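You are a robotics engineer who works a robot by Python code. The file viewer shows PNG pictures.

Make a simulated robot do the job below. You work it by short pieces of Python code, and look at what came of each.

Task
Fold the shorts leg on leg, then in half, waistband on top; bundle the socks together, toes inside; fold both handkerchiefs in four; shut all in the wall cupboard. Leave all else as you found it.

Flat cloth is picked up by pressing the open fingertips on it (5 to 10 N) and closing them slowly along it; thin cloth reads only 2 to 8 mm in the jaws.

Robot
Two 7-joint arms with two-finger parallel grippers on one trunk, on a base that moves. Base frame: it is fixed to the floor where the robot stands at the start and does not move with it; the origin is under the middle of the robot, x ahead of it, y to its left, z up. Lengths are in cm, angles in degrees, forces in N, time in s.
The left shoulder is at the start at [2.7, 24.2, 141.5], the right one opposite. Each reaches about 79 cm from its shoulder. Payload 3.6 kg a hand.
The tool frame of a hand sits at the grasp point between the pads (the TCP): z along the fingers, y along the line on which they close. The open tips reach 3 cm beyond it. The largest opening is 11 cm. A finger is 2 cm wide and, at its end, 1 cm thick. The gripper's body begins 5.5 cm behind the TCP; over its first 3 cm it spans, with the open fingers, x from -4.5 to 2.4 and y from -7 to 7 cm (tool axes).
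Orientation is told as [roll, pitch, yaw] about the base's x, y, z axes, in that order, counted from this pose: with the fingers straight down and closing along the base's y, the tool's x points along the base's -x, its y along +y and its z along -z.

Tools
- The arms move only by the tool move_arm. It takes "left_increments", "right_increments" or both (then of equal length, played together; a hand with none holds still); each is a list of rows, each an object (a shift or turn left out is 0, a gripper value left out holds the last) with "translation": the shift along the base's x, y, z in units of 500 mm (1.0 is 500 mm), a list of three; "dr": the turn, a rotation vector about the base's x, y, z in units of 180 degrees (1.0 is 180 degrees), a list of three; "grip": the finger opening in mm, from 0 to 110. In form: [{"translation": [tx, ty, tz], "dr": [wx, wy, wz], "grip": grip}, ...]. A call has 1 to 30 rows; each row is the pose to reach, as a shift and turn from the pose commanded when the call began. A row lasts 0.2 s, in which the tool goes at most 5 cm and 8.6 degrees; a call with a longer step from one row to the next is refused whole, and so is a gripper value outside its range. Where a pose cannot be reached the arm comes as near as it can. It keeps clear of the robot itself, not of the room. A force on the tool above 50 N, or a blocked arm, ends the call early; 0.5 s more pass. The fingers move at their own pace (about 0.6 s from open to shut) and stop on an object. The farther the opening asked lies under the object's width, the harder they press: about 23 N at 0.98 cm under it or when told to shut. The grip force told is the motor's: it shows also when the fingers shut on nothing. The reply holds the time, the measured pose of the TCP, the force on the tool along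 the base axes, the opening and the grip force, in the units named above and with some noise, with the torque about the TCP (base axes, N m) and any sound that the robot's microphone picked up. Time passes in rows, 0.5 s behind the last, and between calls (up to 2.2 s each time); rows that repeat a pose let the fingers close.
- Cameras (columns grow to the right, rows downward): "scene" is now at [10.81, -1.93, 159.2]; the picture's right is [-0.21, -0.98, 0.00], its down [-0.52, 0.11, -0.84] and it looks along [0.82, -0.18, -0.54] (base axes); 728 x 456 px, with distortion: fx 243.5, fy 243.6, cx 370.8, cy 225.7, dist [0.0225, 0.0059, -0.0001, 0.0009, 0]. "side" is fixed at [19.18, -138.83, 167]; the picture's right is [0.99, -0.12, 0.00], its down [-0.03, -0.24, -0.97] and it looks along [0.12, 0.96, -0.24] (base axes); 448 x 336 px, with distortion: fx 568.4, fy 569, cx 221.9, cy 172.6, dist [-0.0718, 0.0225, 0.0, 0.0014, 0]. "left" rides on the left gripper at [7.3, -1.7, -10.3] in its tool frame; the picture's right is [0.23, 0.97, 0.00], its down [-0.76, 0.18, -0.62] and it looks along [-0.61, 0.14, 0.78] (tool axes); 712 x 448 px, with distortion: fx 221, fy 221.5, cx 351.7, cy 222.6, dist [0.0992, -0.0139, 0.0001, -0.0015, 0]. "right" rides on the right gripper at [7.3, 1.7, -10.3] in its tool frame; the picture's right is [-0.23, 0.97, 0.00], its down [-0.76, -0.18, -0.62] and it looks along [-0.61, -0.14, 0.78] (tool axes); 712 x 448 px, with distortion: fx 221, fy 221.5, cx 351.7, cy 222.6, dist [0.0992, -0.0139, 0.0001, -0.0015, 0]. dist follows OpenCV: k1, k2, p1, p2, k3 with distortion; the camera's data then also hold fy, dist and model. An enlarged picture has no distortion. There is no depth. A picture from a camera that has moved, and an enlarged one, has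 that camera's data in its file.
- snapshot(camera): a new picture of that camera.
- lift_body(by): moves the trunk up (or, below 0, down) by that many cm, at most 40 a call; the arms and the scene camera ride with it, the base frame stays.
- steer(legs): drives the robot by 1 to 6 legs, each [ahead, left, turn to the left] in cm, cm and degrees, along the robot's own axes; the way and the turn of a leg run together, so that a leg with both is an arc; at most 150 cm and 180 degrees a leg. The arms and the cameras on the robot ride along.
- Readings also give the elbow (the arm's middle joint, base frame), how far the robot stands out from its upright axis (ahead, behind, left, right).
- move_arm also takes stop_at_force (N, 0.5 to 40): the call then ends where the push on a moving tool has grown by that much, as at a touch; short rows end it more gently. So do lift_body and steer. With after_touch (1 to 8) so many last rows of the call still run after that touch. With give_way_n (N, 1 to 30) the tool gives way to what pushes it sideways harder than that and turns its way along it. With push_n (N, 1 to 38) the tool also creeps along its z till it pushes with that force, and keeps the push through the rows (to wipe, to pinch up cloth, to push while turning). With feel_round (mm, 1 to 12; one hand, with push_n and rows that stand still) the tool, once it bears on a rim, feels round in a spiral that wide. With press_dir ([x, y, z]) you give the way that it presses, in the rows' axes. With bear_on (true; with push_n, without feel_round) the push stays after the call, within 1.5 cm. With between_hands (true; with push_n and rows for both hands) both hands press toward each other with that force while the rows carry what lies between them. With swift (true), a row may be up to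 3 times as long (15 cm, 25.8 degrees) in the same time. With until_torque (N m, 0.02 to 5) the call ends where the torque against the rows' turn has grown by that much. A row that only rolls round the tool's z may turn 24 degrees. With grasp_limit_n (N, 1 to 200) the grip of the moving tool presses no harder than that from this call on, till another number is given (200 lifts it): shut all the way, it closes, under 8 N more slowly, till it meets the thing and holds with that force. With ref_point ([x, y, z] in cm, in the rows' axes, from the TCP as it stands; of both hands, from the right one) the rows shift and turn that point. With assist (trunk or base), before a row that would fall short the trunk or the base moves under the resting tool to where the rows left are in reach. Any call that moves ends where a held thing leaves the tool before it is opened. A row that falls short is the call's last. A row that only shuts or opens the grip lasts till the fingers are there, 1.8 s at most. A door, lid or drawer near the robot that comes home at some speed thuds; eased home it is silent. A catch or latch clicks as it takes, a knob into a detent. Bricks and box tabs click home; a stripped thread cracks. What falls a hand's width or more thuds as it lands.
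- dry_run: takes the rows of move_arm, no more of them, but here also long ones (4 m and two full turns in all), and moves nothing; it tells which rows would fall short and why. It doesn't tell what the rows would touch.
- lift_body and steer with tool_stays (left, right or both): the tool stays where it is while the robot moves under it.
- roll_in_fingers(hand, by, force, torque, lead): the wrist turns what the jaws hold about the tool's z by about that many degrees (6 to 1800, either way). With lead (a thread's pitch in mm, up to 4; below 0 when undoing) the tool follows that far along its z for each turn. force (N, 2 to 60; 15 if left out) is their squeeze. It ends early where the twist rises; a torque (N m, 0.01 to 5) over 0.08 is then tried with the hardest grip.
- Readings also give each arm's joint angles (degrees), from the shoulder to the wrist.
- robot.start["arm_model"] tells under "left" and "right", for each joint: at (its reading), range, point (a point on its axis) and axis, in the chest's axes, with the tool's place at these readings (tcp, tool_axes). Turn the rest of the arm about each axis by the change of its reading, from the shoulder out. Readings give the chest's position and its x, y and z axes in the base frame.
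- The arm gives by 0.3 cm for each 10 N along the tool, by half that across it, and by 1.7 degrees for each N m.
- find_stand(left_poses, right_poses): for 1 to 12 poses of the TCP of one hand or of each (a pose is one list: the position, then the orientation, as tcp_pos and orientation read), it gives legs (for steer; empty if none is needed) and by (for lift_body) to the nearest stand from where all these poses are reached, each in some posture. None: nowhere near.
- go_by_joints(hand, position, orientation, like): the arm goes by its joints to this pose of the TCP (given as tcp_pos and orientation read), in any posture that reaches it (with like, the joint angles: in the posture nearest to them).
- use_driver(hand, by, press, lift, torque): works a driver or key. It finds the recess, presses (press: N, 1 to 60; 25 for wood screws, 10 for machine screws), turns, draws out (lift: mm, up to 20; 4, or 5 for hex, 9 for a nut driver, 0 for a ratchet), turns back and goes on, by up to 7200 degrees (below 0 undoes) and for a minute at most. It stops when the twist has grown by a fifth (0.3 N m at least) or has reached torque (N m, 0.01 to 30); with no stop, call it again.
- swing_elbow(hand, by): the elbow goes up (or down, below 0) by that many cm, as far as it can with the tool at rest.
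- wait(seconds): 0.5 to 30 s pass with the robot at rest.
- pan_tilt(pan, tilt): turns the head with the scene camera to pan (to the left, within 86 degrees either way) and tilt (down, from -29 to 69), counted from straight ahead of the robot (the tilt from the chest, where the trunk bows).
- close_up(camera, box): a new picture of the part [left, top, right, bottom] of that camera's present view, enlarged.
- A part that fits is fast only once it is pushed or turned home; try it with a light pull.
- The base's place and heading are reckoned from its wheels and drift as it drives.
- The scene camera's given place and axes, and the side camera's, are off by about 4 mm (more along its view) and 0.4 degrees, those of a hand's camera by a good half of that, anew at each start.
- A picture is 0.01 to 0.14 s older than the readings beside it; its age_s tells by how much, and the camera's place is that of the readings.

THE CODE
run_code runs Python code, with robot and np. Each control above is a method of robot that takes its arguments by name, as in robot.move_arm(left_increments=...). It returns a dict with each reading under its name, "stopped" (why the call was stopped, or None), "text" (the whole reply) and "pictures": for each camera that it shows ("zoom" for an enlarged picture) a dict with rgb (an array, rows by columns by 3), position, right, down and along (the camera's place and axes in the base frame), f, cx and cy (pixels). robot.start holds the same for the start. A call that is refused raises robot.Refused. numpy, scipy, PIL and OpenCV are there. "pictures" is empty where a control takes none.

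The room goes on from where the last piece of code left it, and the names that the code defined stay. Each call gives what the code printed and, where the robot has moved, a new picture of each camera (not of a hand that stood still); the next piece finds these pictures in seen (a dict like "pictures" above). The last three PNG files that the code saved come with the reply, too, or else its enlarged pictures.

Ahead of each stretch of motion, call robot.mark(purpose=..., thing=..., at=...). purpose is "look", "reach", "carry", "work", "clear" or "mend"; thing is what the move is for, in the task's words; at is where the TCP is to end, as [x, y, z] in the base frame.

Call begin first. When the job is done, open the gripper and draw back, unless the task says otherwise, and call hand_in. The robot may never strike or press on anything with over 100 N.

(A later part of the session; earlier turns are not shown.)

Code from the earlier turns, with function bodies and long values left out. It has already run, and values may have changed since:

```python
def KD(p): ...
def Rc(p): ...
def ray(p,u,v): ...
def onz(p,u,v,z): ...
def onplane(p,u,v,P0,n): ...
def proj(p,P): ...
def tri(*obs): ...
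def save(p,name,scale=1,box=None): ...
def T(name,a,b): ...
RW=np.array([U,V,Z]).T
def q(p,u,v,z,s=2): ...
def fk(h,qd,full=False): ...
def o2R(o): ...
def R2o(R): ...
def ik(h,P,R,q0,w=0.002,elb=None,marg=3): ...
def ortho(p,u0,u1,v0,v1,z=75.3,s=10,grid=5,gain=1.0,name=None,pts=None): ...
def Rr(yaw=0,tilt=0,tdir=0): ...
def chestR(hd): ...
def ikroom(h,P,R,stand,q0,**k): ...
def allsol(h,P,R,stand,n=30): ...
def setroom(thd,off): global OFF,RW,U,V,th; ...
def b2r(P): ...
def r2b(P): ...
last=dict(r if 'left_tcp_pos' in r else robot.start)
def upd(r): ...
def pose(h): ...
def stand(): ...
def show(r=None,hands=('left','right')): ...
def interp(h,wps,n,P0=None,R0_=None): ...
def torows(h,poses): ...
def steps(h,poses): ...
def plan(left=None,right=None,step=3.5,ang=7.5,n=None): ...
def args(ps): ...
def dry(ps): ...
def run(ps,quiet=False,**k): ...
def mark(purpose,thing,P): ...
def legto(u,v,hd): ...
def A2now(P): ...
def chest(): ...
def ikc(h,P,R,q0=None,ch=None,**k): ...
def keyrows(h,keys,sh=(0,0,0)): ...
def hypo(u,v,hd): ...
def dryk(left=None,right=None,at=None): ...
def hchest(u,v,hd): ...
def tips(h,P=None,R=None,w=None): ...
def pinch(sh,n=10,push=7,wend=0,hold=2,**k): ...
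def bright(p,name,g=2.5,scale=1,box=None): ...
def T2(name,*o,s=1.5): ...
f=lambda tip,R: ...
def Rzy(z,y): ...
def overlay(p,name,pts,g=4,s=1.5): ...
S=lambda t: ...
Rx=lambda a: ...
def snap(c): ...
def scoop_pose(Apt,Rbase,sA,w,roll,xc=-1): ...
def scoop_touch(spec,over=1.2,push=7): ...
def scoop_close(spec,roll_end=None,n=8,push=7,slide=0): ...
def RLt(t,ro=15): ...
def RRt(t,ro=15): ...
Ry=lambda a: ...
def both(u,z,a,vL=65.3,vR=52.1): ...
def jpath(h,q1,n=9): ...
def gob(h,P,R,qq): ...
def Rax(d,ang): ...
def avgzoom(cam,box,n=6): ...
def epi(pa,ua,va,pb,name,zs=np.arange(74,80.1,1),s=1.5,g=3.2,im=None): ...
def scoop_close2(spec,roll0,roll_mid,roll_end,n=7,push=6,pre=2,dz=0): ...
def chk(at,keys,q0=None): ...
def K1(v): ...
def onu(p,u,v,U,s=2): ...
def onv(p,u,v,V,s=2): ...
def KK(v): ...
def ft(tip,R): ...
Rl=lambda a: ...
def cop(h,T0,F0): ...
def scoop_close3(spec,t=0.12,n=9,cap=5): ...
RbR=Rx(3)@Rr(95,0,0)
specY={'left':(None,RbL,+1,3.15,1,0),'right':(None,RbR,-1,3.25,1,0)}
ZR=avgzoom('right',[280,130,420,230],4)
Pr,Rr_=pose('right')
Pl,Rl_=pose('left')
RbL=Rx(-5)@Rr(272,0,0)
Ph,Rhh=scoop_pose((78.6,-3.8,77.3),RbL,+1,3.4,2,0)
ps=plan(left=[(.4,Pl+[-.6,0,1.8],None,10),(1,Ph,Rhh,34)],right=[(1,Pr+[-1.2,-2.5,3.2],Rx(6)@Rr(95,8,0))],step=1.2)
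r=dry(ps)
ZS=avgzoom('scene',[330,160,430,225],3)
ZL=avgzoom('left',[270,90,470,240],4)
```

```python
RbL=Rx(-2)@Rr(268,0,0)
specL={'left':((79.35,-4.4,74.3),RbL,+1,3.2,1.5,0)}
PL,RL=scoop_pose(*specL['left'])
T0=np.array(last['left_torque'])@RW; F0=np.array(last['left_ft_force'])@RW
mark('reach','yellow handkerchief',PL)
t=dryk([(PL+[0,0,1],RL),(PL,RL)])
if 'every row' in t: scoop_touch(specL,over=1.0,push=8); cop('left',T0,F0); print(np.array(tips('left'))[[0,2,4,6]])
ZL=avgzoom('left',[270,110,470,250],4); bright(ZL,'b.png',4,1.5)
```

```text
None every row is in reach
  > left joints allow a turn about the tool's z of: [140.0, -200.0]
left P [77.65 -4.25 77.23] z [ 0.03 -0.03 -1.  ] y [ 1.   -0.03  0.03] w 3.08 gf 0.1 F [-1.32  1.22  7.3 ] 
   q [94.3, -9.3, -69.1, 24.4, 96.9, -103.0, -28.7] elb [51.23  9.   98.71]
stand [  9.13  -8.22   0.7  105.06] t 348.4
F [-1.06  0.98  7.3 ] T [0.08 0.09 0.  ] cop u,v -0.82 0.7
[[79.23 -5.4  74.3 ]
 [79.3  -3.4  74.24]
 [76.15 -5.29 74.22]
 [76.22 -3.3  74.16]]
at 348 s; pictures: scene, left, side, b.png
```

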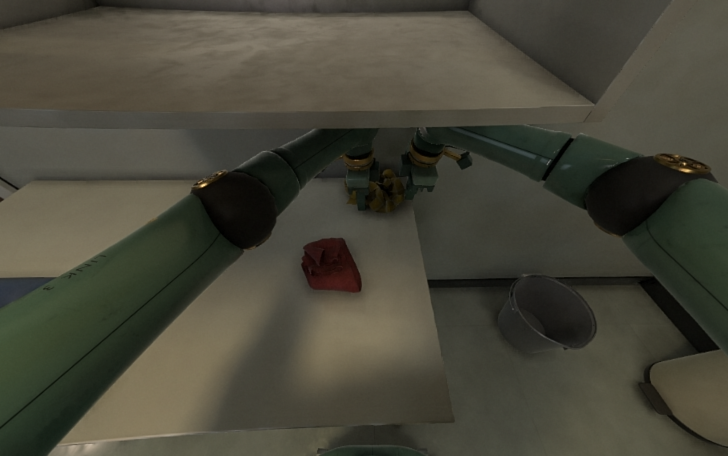

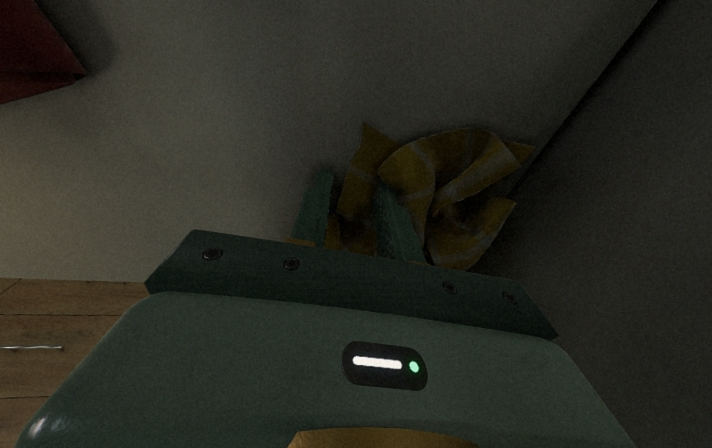

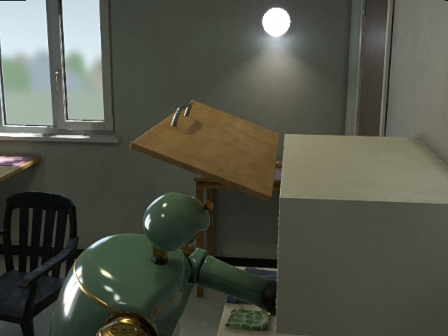

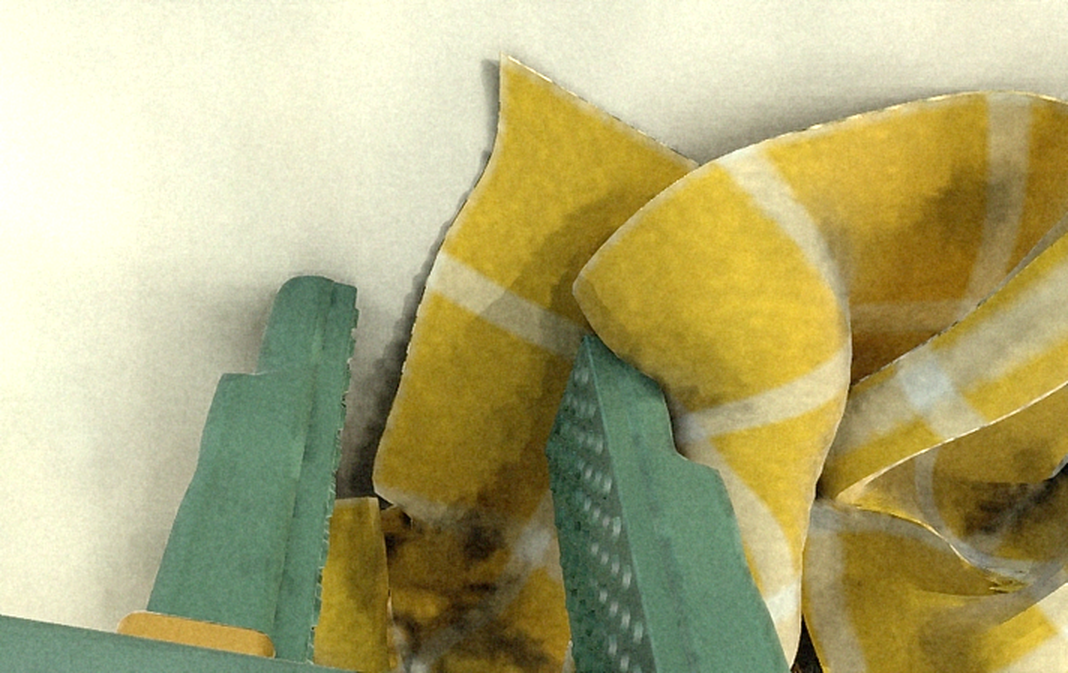

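```python
run(scoop_close3(specL,t=0.08,n=8,cap=5),push_n=8,press_dir=[0,0,-1])
if last['left_width']>0.08:
    mark('work','yellow handkerchief',(72,10,89.5))
    RyL=Rr(270,55,0); RyR=Rr(90,55,0)
    ps=plan(left=[(.3,)+ft((76.5,-2,79.5),Rr(269,18,0)),(1,)+ft((75,10,88),RyL)],right=[(.3,)+ft((76.5,-15.5,80),Rr(93,20,0)),(1,)+ft((75,-8.5,88),RyR)],step=2.5)
    for h in ps:
        qq=None
        for P,R,g in ps[h][1::2]:
            qq,e,pts=ikc(h,P,R,qq); print(h,np.round(P),round(float(e),2),'elb',np.round(pts[3]),'wr',np.round(pts[5],1))
    r=dry(ps)
    if 'every row' in r['text']: run(ps)
ZS=avgzoom('scene',[250,130,450,250],3); bright(ZS,'a.png',3.5,2)
bright(avgzoom('left',[200,60,600,300],3),'b.png',4,1.5); bright(avgzoom('right',[110,60,510,300],3),'c.png',4,1.5)
```

```text
> left joints allow a turn about the tool's z of: [140.0, -200.0]
left P [78.88 -4.38 77.25] z [ 0.09 -0.04 -1.  ] y [ 1.   -0.03  0.09] w 0.21 gf 23.0 F [-3.2   0.46  7.1 ] 
   q [94.6, -9.8, -69.8, 23.2, 94.1, -98.1, -31.3] elb [51.17  8.79 98.88]
stand [  9.13  -8.22   0.7  105.06] t 350.5
left [77. -3. 80.] 0.0 elb [52. 17. 97.] wr [72.8 -2.9 98.9]
left [75. -1. 83.] 0.0 elb [51. 22. 98.] wr [ 67.8  -1.  101. ]
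left [74.  2. 86.] 0.0 elb [50. 28. 97.] wr [ 62.8   2.3 101.9]
left [73.  6. 88.] 0.0 elb [47. 32. 97.] wr [ 59.1   6.4 101.6]
left [73. 10. 90.] 0.0 elb [45. 36. 97.] wr [ 57.   10.  100.6]
right [ 76. -16.  81.] 0.0 elb [ 52. -39. 101.] wr [ 71.3 -17.1  99.7]
right [ 75. -15.  84.] 0.0 elb [ 52. -40. 102.] wr [ 67.3 -15.  101. ]
right [ 74. -13.  86.] 0.0 elb [ 52. -40. 102.] wr [ 63.  -13.1 101.5]
right [ 73. -11.  88.] 0.0 elb [ 52. -39. 103.] wr [ 59.4 -10.7 101.3]
right [73. -8. 90.] 0.0 elb [ 53. -37. 102.] wr [ 57.   -8.5 100.6]
DRY 10 every row is in reach
  > left joints allow a turn about the tool's z of: [220.0, -230.0]
  > right joints allow a turn about the tool's z of: [210.0, -230.0]
left P [72.56 10.14 89.38] z [ 0.82  0.   -0.57] y [0.57 0.   0.82] w 0.21 gf 23.0 F [ 0.22  0.77 -0.3 ] 
   q [85.7, 43.1, -72.4, 117.1, 54.0, -94.8, 9.2] elb [44.39 35.96 96.3 ]
right P [72.65 -8.46 89.78] z [ 0.82  0.   -0.57] y [-0.57 -0.   -0.82] w 0.21 gf 23.0 F [ 0.42  0.41 -0.4 ] 
   q [105.7, 15.4, -95.1, 102.0, 64.1, -102.4, 34.6] elb [ 52.91 -37.1  103.38]
stand [  9.13  -8.22   0.7  105.05] t 353.0
at 353 s; pictures: scene, right, left, side, a.png, b.png, c.png
```

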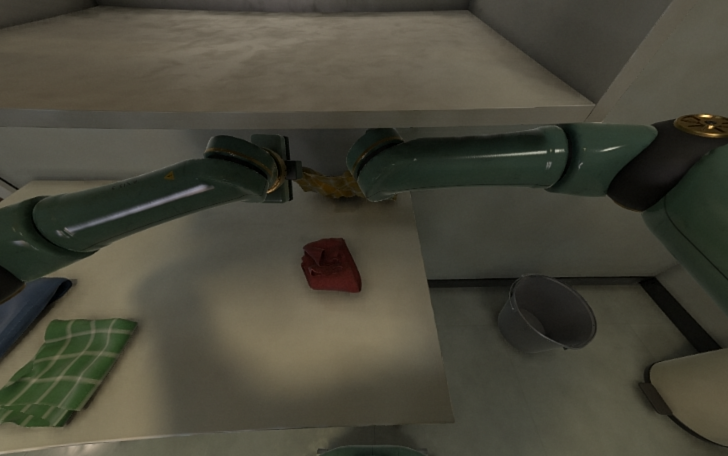

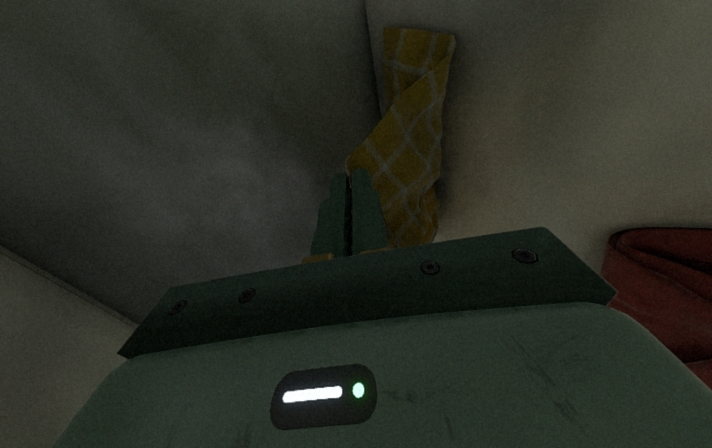

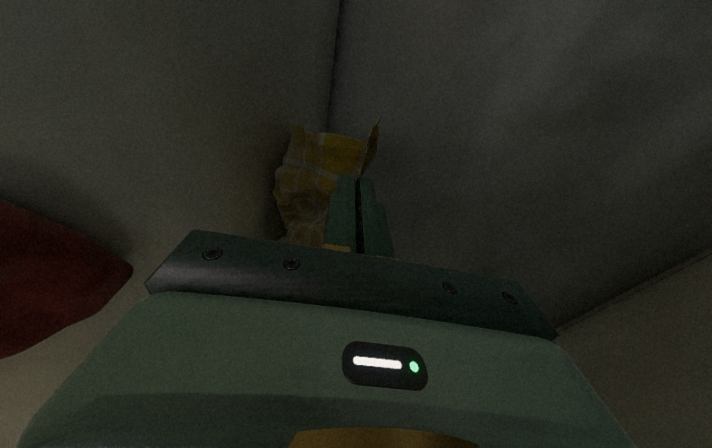

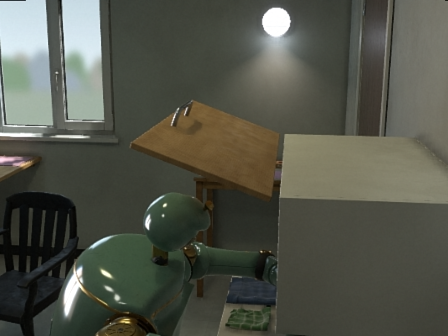

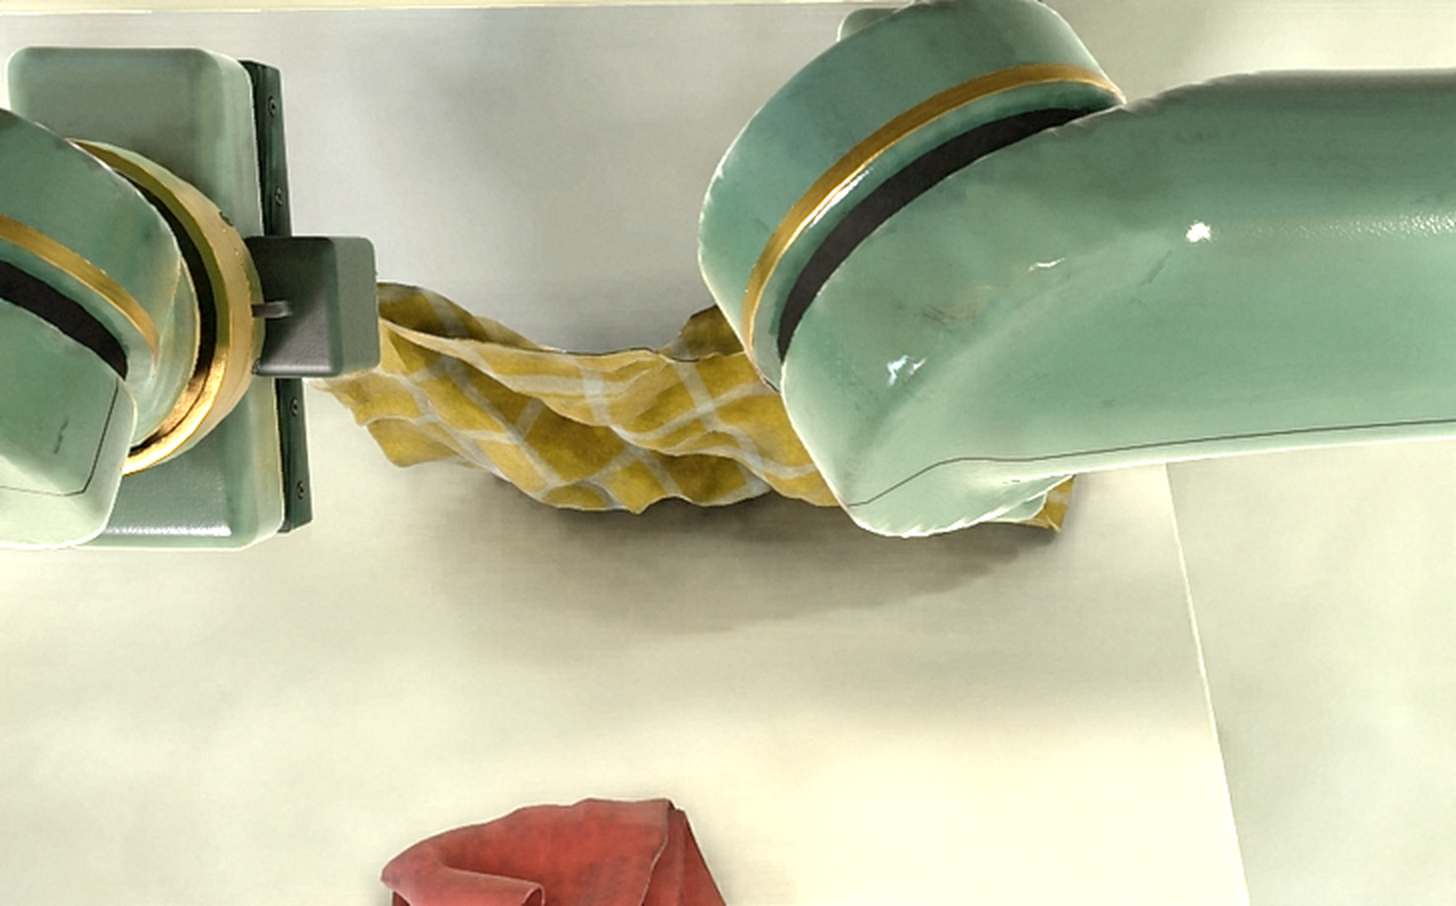

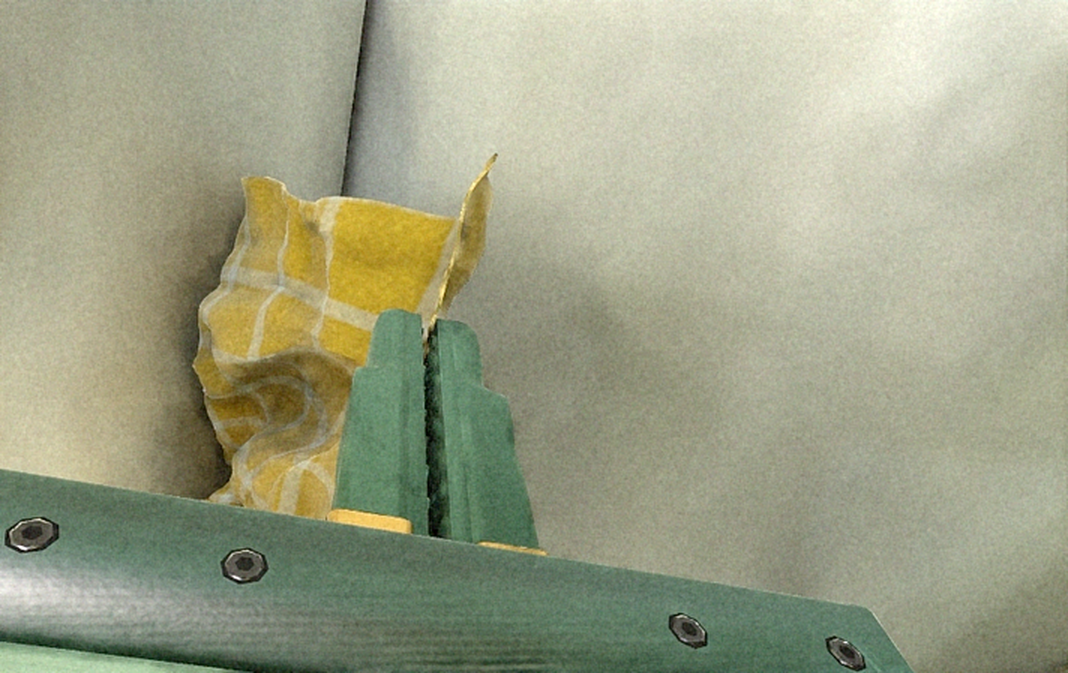

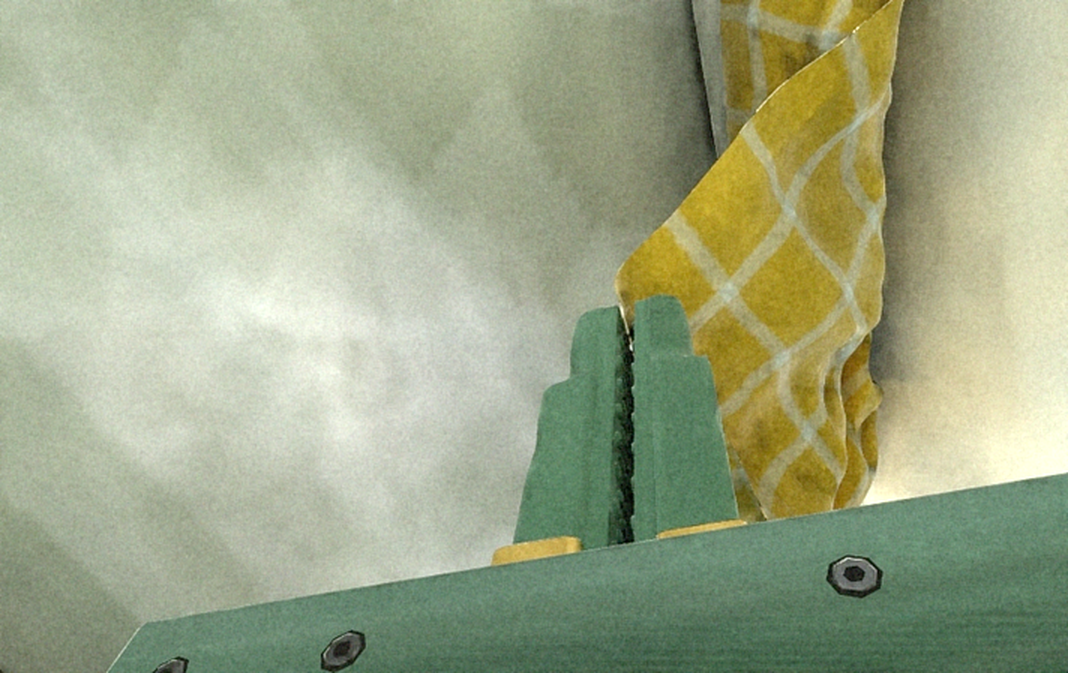

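```python
S1=snap('scene'); ortho(S1,28,90,-22,52,74.3,14,5,2.4,'a.png')
ZS=avgzoom('scene',[285,225,375,300],2); bright(ZS,'b.png',3,1.5)
print(q(S1,301,268,75.5,1),q(S1,310,287,75,1),q(S1,304,246,76,1),'green',q(S1,138,321,74.5,1),q(S1,82,410,74.4,1))
print('table',q(S1,452,422,74,1),q(S1,0,452,74,1))
```

```text
[56.94  6.92 75.5 ] [53.02  4.49 75.  ] [62.07  7.18 76.  ] green [46.68 33.85 74.5 ] [34.55 33.57 74.4 ]
table [ 33.1  -19.31  74.  ] [30.82 40.42 74.  ]
at 353 s; pictures: a.png, b.png
```

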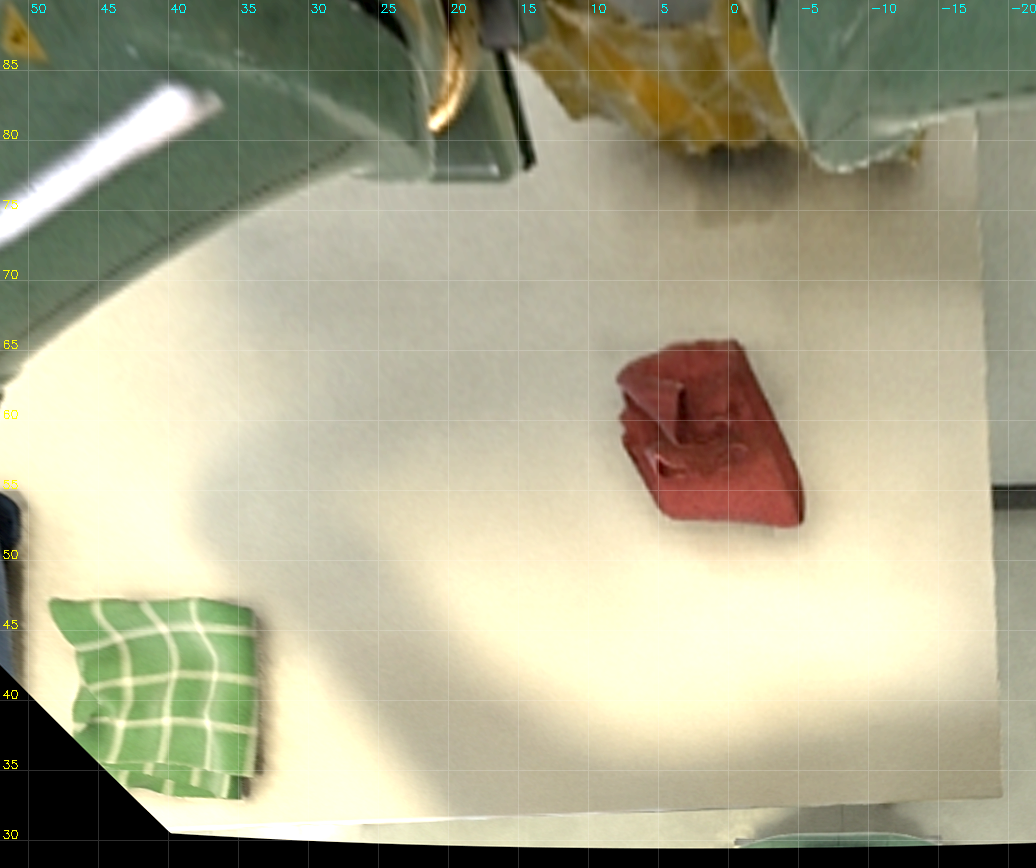

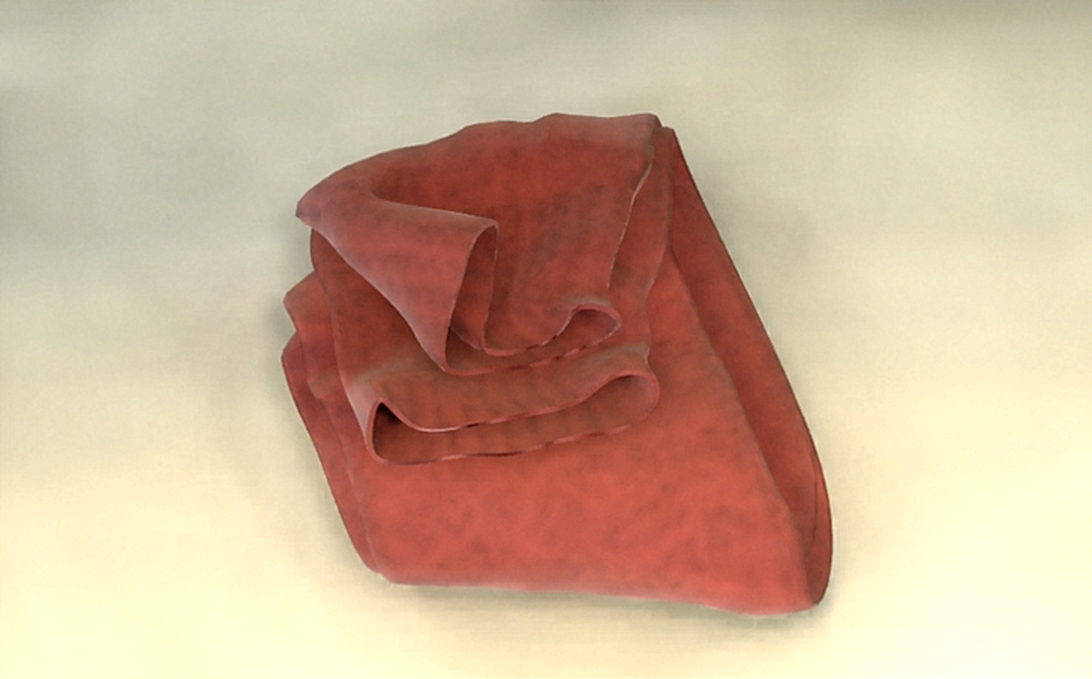

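```python
def legs(pts,hd=None):
    su,sv,sh,_=stand(); a=np.radians(sh); out=[]; p=np.array([su,sv])
    for t_ in pts:
        d_=np.array(t_)-p; out.append([float(d_[0]*np.cos(a)+d_[1]*np.sin(a)),float(-d_[0]*np.sin(a)+d_[1]*np.cos(a)),0.]); p=np.array(t_)
    return out
mark('carry','yellow handkerchief',(19,28,83))
r=upd(robot.swing_elbow(hand='right',by=-6)); show(r,('right',))
if b2r(last['right_elbow'])[2]<100.5:
    r=upd(robot.steer(legs=legs([(7,13.5),(-13,13.5),(-32,10.2)]))); show(r)
ZS=avgzoom('scene',[230,110,470,260],2); bright(ZS,'a.png',2.2,2)
```

```text
right P [72.64 -8.52 89.69] z [ 0.82  0.   -0.58] y [-0.58 -0.   -0.82] w 0.21 gf 23.3 F [0.39 0.09 0.3 ] 
   q [94.9, 15.2, -82.8, 102.0, 60.1, -110.1, 28.3] elb [ 52.26 -36.94  98.2 ]
stand [  9.13  -8.22   0.7  104.97] t 354.0
left P [31.03 28.67 89.38] z [ 0.82  0.01 -0.57] y [0.57 0.   0.82] w 0.21 gf 22.8 F [ 0.71  0.48 -0.5 ] 
   q [85.9, 43.0, -72.4, 117.1, 54.3, -95.0, 9.2] elb [ 2.72 54.27 96.31]
right P [31.26 10.06 89.71] z [ 0.82  0.01 -0.58] y [-0.58 -0.01 -0.82] w 0.21 gf 23.3 F [ 0.22 -0.05 -0.3 ] 
   q [95.0, 15.2, -83.0, 102.0, 60.0, -110.1, 28.4] elb [ 11.16 -18.59  98.2 ]
stand [-32.29  10.31   1.   104.98] t 358.5
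at 359 s; pictures: scene, right, left, side, a.png
```

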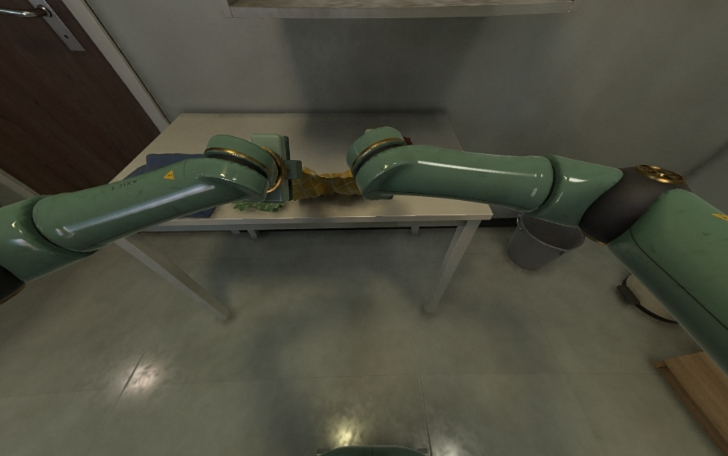

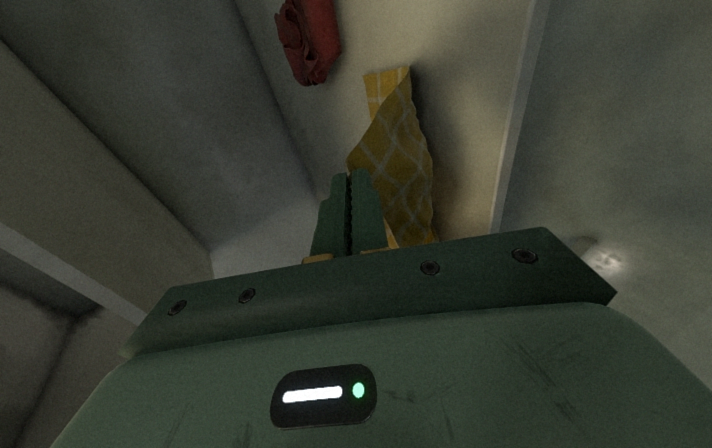

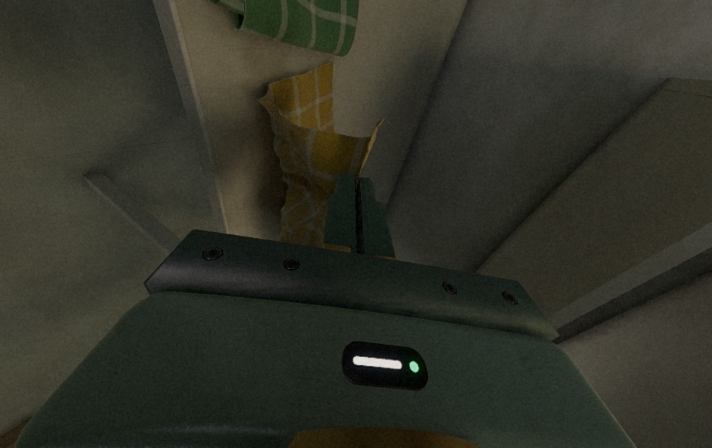

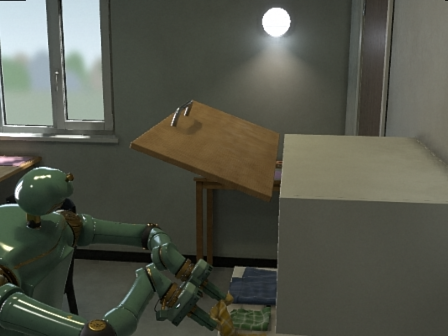

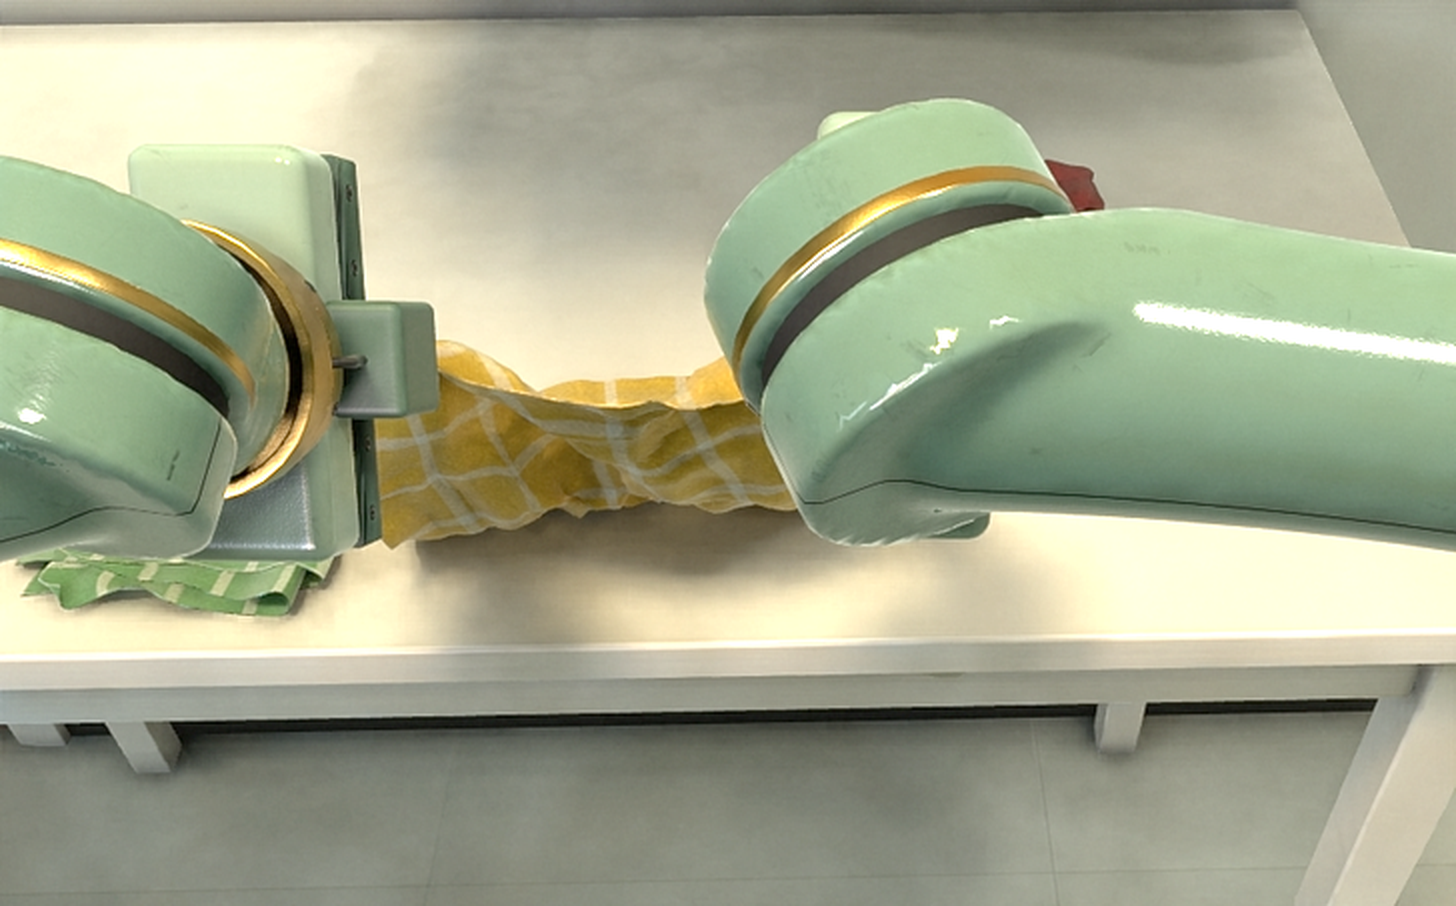

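```python
mark('work','yellow handkerchief',(17,28,84))
ps=plan(left=[(1,)+ft((17.5,28.2,81),Rr(270,18,0))],right=[(1,)+ft((17.5,7.6,81),Rr(90,18,0))],step=2.2)
for h in ps:
    qq=None
    for P,R,g in ps[h][1::3]+ps[h][-1:]:
        qq,e,pts=ikc(h,P,R,qq); print(h,np.round(P),np.round(qq),round(float(e),2),'elb',np.round(pts[3]),'wr',np.round(pts[5],1))
r=dry(ps)
if 'every row' in r['text']: run(ps)
snap('side'); snap('side')
ZS=avgzoom('scene',[230,190,470,340],1); bright(ZS,'a.png',2.2,2)
bright(avgzoom('left',[200,60,600,300],1),'b.png',3,1.5); bright(avgzoom('right',[110,60,510,300],1),'c.png',3,1.5)
```

```text
left [28. 29. 88.] [  87.   44.  -73.  120.   64. -101.   12.] 0.0 elb [ 3. 55. 97.] wr [ 14.2  28.5 101. ]
left [23. 28. 86.] [  90.   46.  -76.  125.   83. -108.   18.] 0.0 elb [ 2. 55. 98.] wr [ 12.2  28.4 102. ]
left [18. 28. 84.] [  93.   47.  -79.  127.   99. -112.   23.] 0.0 elb [ 2. 56. 99.] wr [ 10.9  28.2 102. ]
left [17. 28. 84.] [  93.   47.  -80.  128.  102. -113.   24.] 0.0 elb [ 2. 56. 99.] wr [ 10.7  28.2 101.9]
right [28. 10. 89.] [  95.   16.  -82.  106.   70. -115.   32.] 0.0 elb [ 11. -19.  98.] wr [ 14.4   9.5 101.3]
right [23.  9. 86.] [  97.   18.  -84.  111.   89. -120.   40.] 0.0 elb [ 11. -20.  99.] wr [ 12.3   8.6 102.1]
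right [18.  8. 84.] [  98.   20.  -85.  115.  102. -119.   44.] 0.0 elb [ 11. -21. 100.] wr [ 11.    7.8 102.1]
right [17.  8. 84.] [  98.   20.  -86.  116.  105. -119.   45.] 0.0 elb [ 11. -21. 100.] wr [ 10.7   7.6 101.9]
DRY 9 every row is in reach
  > left joints allow a turn about the tool's z of: [200.0, -150.0]
  > right joints allow a turn about the tool's z of: [130.0, -230.0]
left P [16.49 28.16 83.85] z [ 0.31 -0.   -0.95] y [ 0.95 -0.    0.31] w 0.21 gf 23.2 F [ 0.2  -2.52  0.  ] 
   q [91.1, 46.5, -77.1, 128.3, 102.2, -114.9, 25.0] elb [ 2.17 55.67 98.48]
right P [16.47  7.72 83.87] z [ 0.31  0.01 -0.95] y [-0.95 -0.   -0.31] w 0.21 gf 22.8 F [ 0.13  3.73 -0.1 ] 
   q [95.7, 20.1, -83.0, 116.3, 105.4, -122.1, 45.7] elb [ 10.8  -21.27  98.69]
stand [-32.29  10.31   1.   104.97] t 361.0
at 362 s; pictures: scene, right, left, side, a.png, b.png, c.png
```

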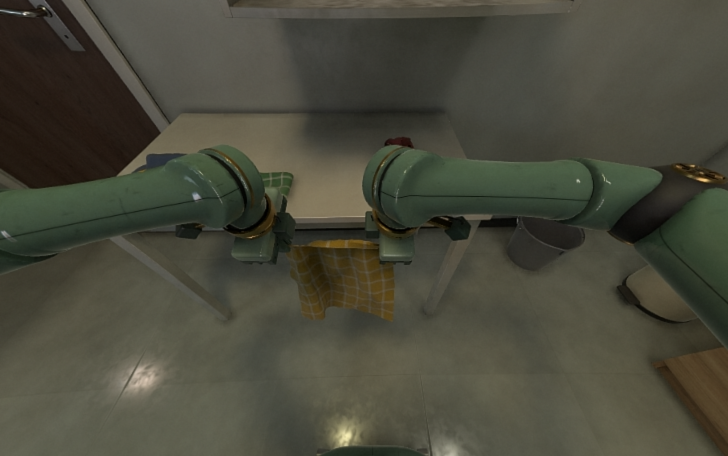

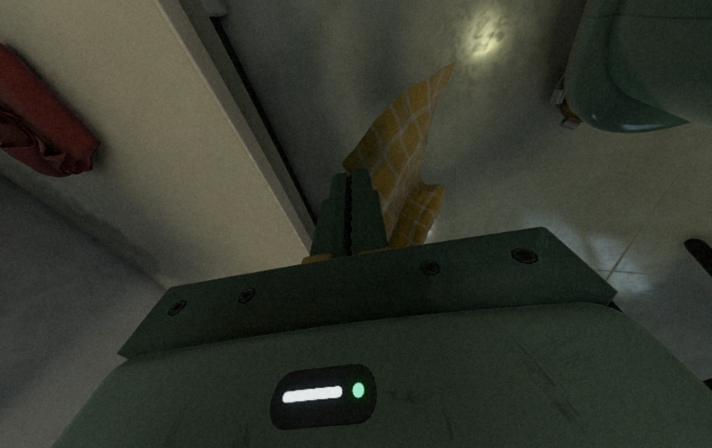

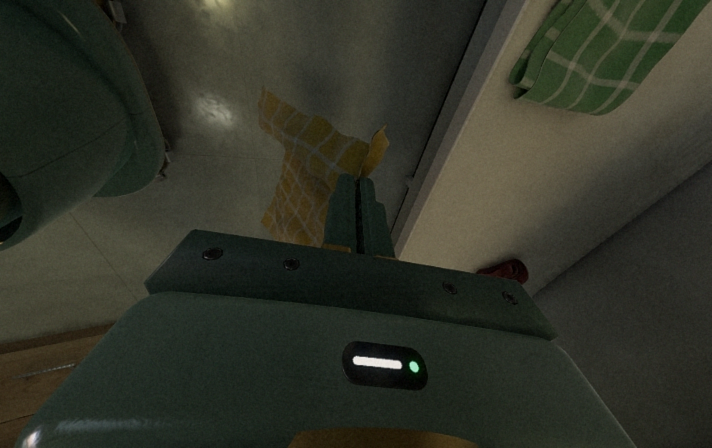

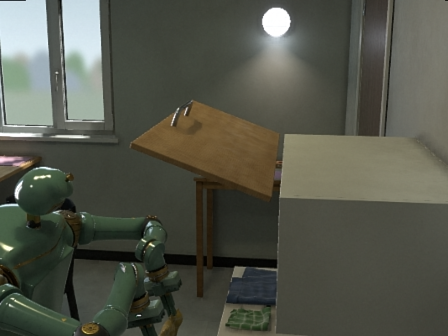

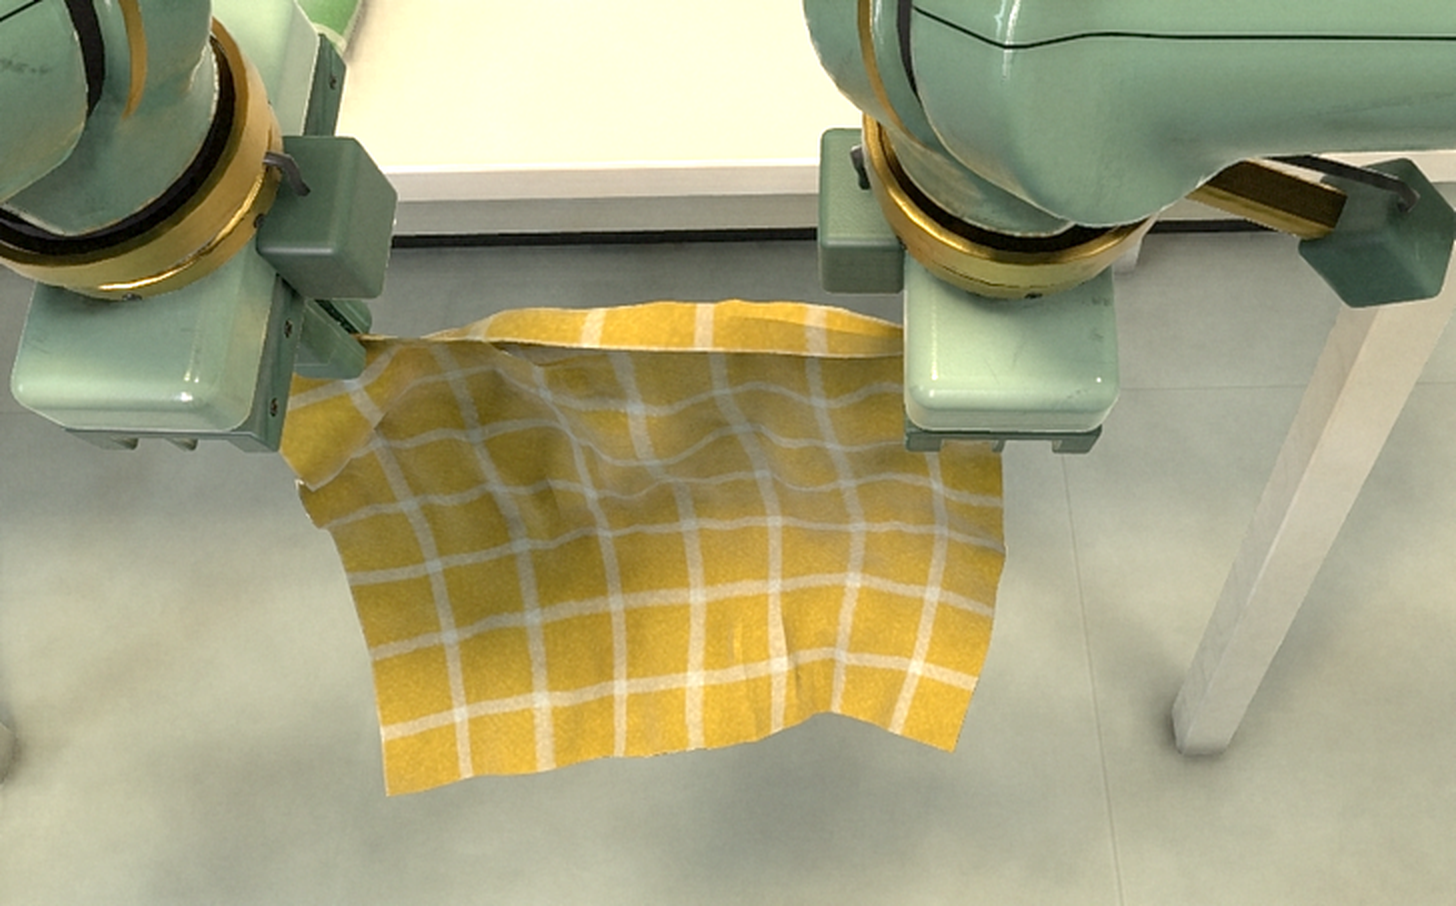

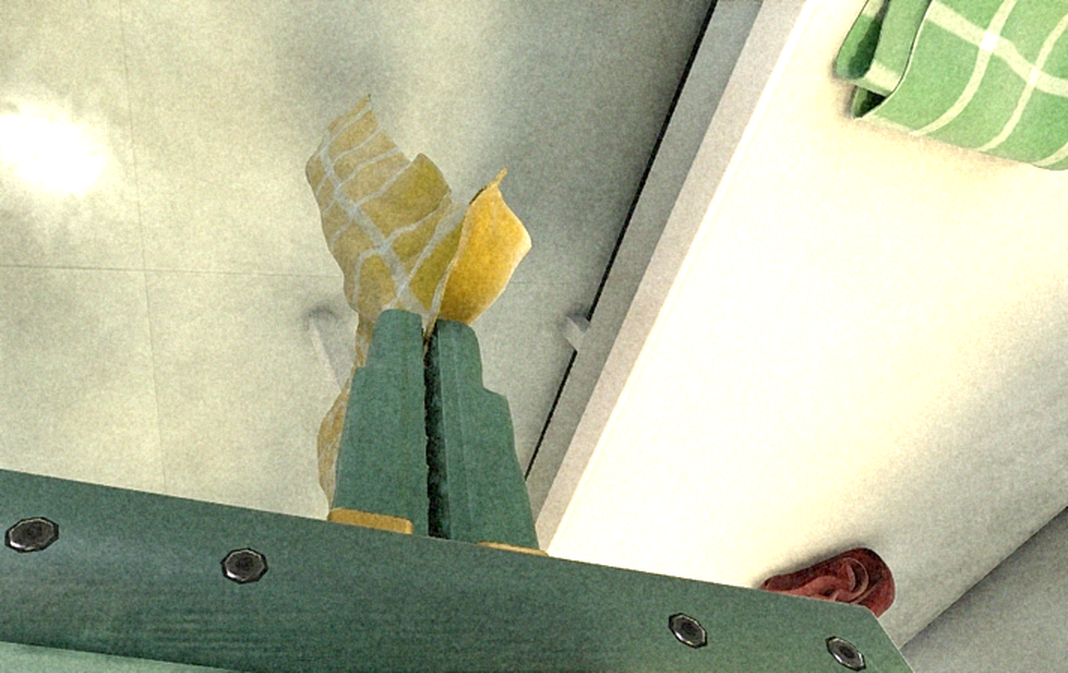

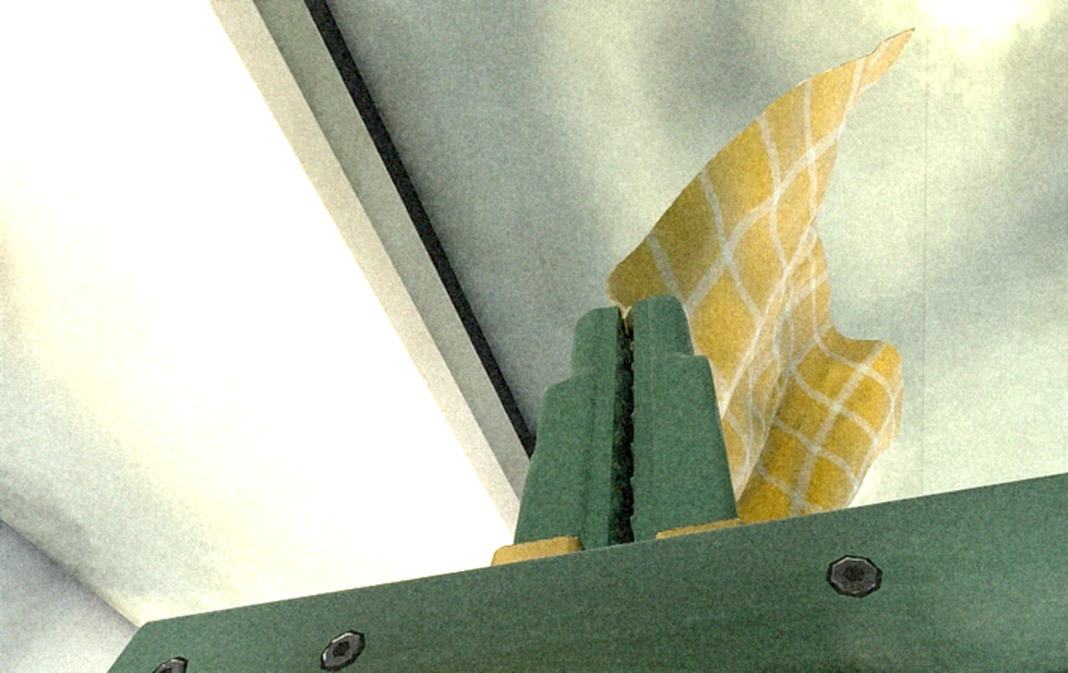

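```python
mark('work','yellow handkerchief',(52,28,84))
vl,vr=27.8,7.95
run(plan(left=[(1,)+ft((17.5,vl,78.5),Rr(270,18,0))],right=[(1,)+ft((17.5,vr,78.5),Rr(90,18,0))],step=1.2))
r=upd(robot.steer(legs=legs([(-14,10.3)]))); show(r)
Pl,_=pose('left'); Pr,_=pose('right'); vl,vr=Pl[1],Pr[1]
ps=plan(left=[(1,)+ft((47,vl,78.5),Rr(270,18,0))],right=[(1,)+ft((47,vr,78.5),Rr(90,18,0))],step=1.5)
r=dry(ps)
if 'every row' in r['text']: run(ps)
ZS=avgzoom('scene',[240,190,450,330],1); bright(ZS,'a.png',2.2,2); ortho(ZS,26,60,0,40,74.3,20,5,2,'b.png')
```

```text
> left joints allow a turn about the tool's z of: [200.0, -150.0]
  > right joints allow a turn about the tool's z of: [130.0, -230.0]
left P [16.67 27.87 81.32] z [ 0.31  0.   -0.95] y [ 0.95 -0.    0.31] w 0.21 gf 22.8 F [ 0.42  0.82 -0.6 ] 
   q [87.3, 45.7, -78.0, 127.0, 96.9, -112.8, 23.6] elb [ 1.93 55.3  97.01]
right P [16.69  7.86 81.29] z [ 0.31 -0.   -0.95] y [-0.95  0.   -0.31] w 0.21 gf 23.0 F [ 0.03  0.73 -0.1 ] 
   q [91.3, 19.4, -83.4, 114.6, 100.9, -122.2, 44.7] elb [ 10.31 -20.88  96.5 ]
stand [-32.29  10.31   1.   105.03] t 363.5
left P [34.9  28.   81.34] z [ 0.31  0.   -0.95] y [ 0.95 -0.    0.31] w 0.21 gf 22.7 F [-0.05  0.19 -0.4 ] 
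   q [87.3, 45.7, -78.0, 127.0, 96.9, -112.8, 23.6] elb [20.15 55.4  97.  ]
right P [34.97  7.98 81.3 ] z [ 0.31 -0.   -0.95] y [-0.95  0.   -0.31] w 0.21 gf 23.3 F [ 0.1   0.85 -0.3 ] 
   q [91.3, 19.5, -83.4, 114.7, 100.8, -122.2, 44.6] elb [ 28.57 -20.76  96.5 ]
stand [-14.04  10.64   1.2  105.03] t 367.1
DRY 9 every row is in reach
  > left joints allow a turn about the tool's z of: [170.0, -170.0]
  > right joints allow a turn about the tool's z of: [150.0, -190.0]
left P [46.09 27.99 81.41] z [ 0.31  0.   -0.95] y [ 0.95 -0.    0.31] w 0.21 gf 23.2 F [ 0.34  0.7  -0.5 ] 
   q [88.1, 36.0, -73.3, 100.2, 94.4, -107.3, 3.0] elb [23.29 51.31 96.49]
right P [46.08  8.02 81.37] z [ 0.31 -0.   -0.95] y [-0.95  0.   -0.31] w 0.21 gf 23.2 F [-0.05  0.19 -0.1 ] 
   q [89.5, 14.9, -75.7, 89.6, 93.2, -114.5, 18.7] elb [ 28.81 -18.34  95.79]
stand [-14.05  10.65   1.2  105.04] t 369.5
at 370 s; pictures: scene, right, left, side, a.png, b.png
```

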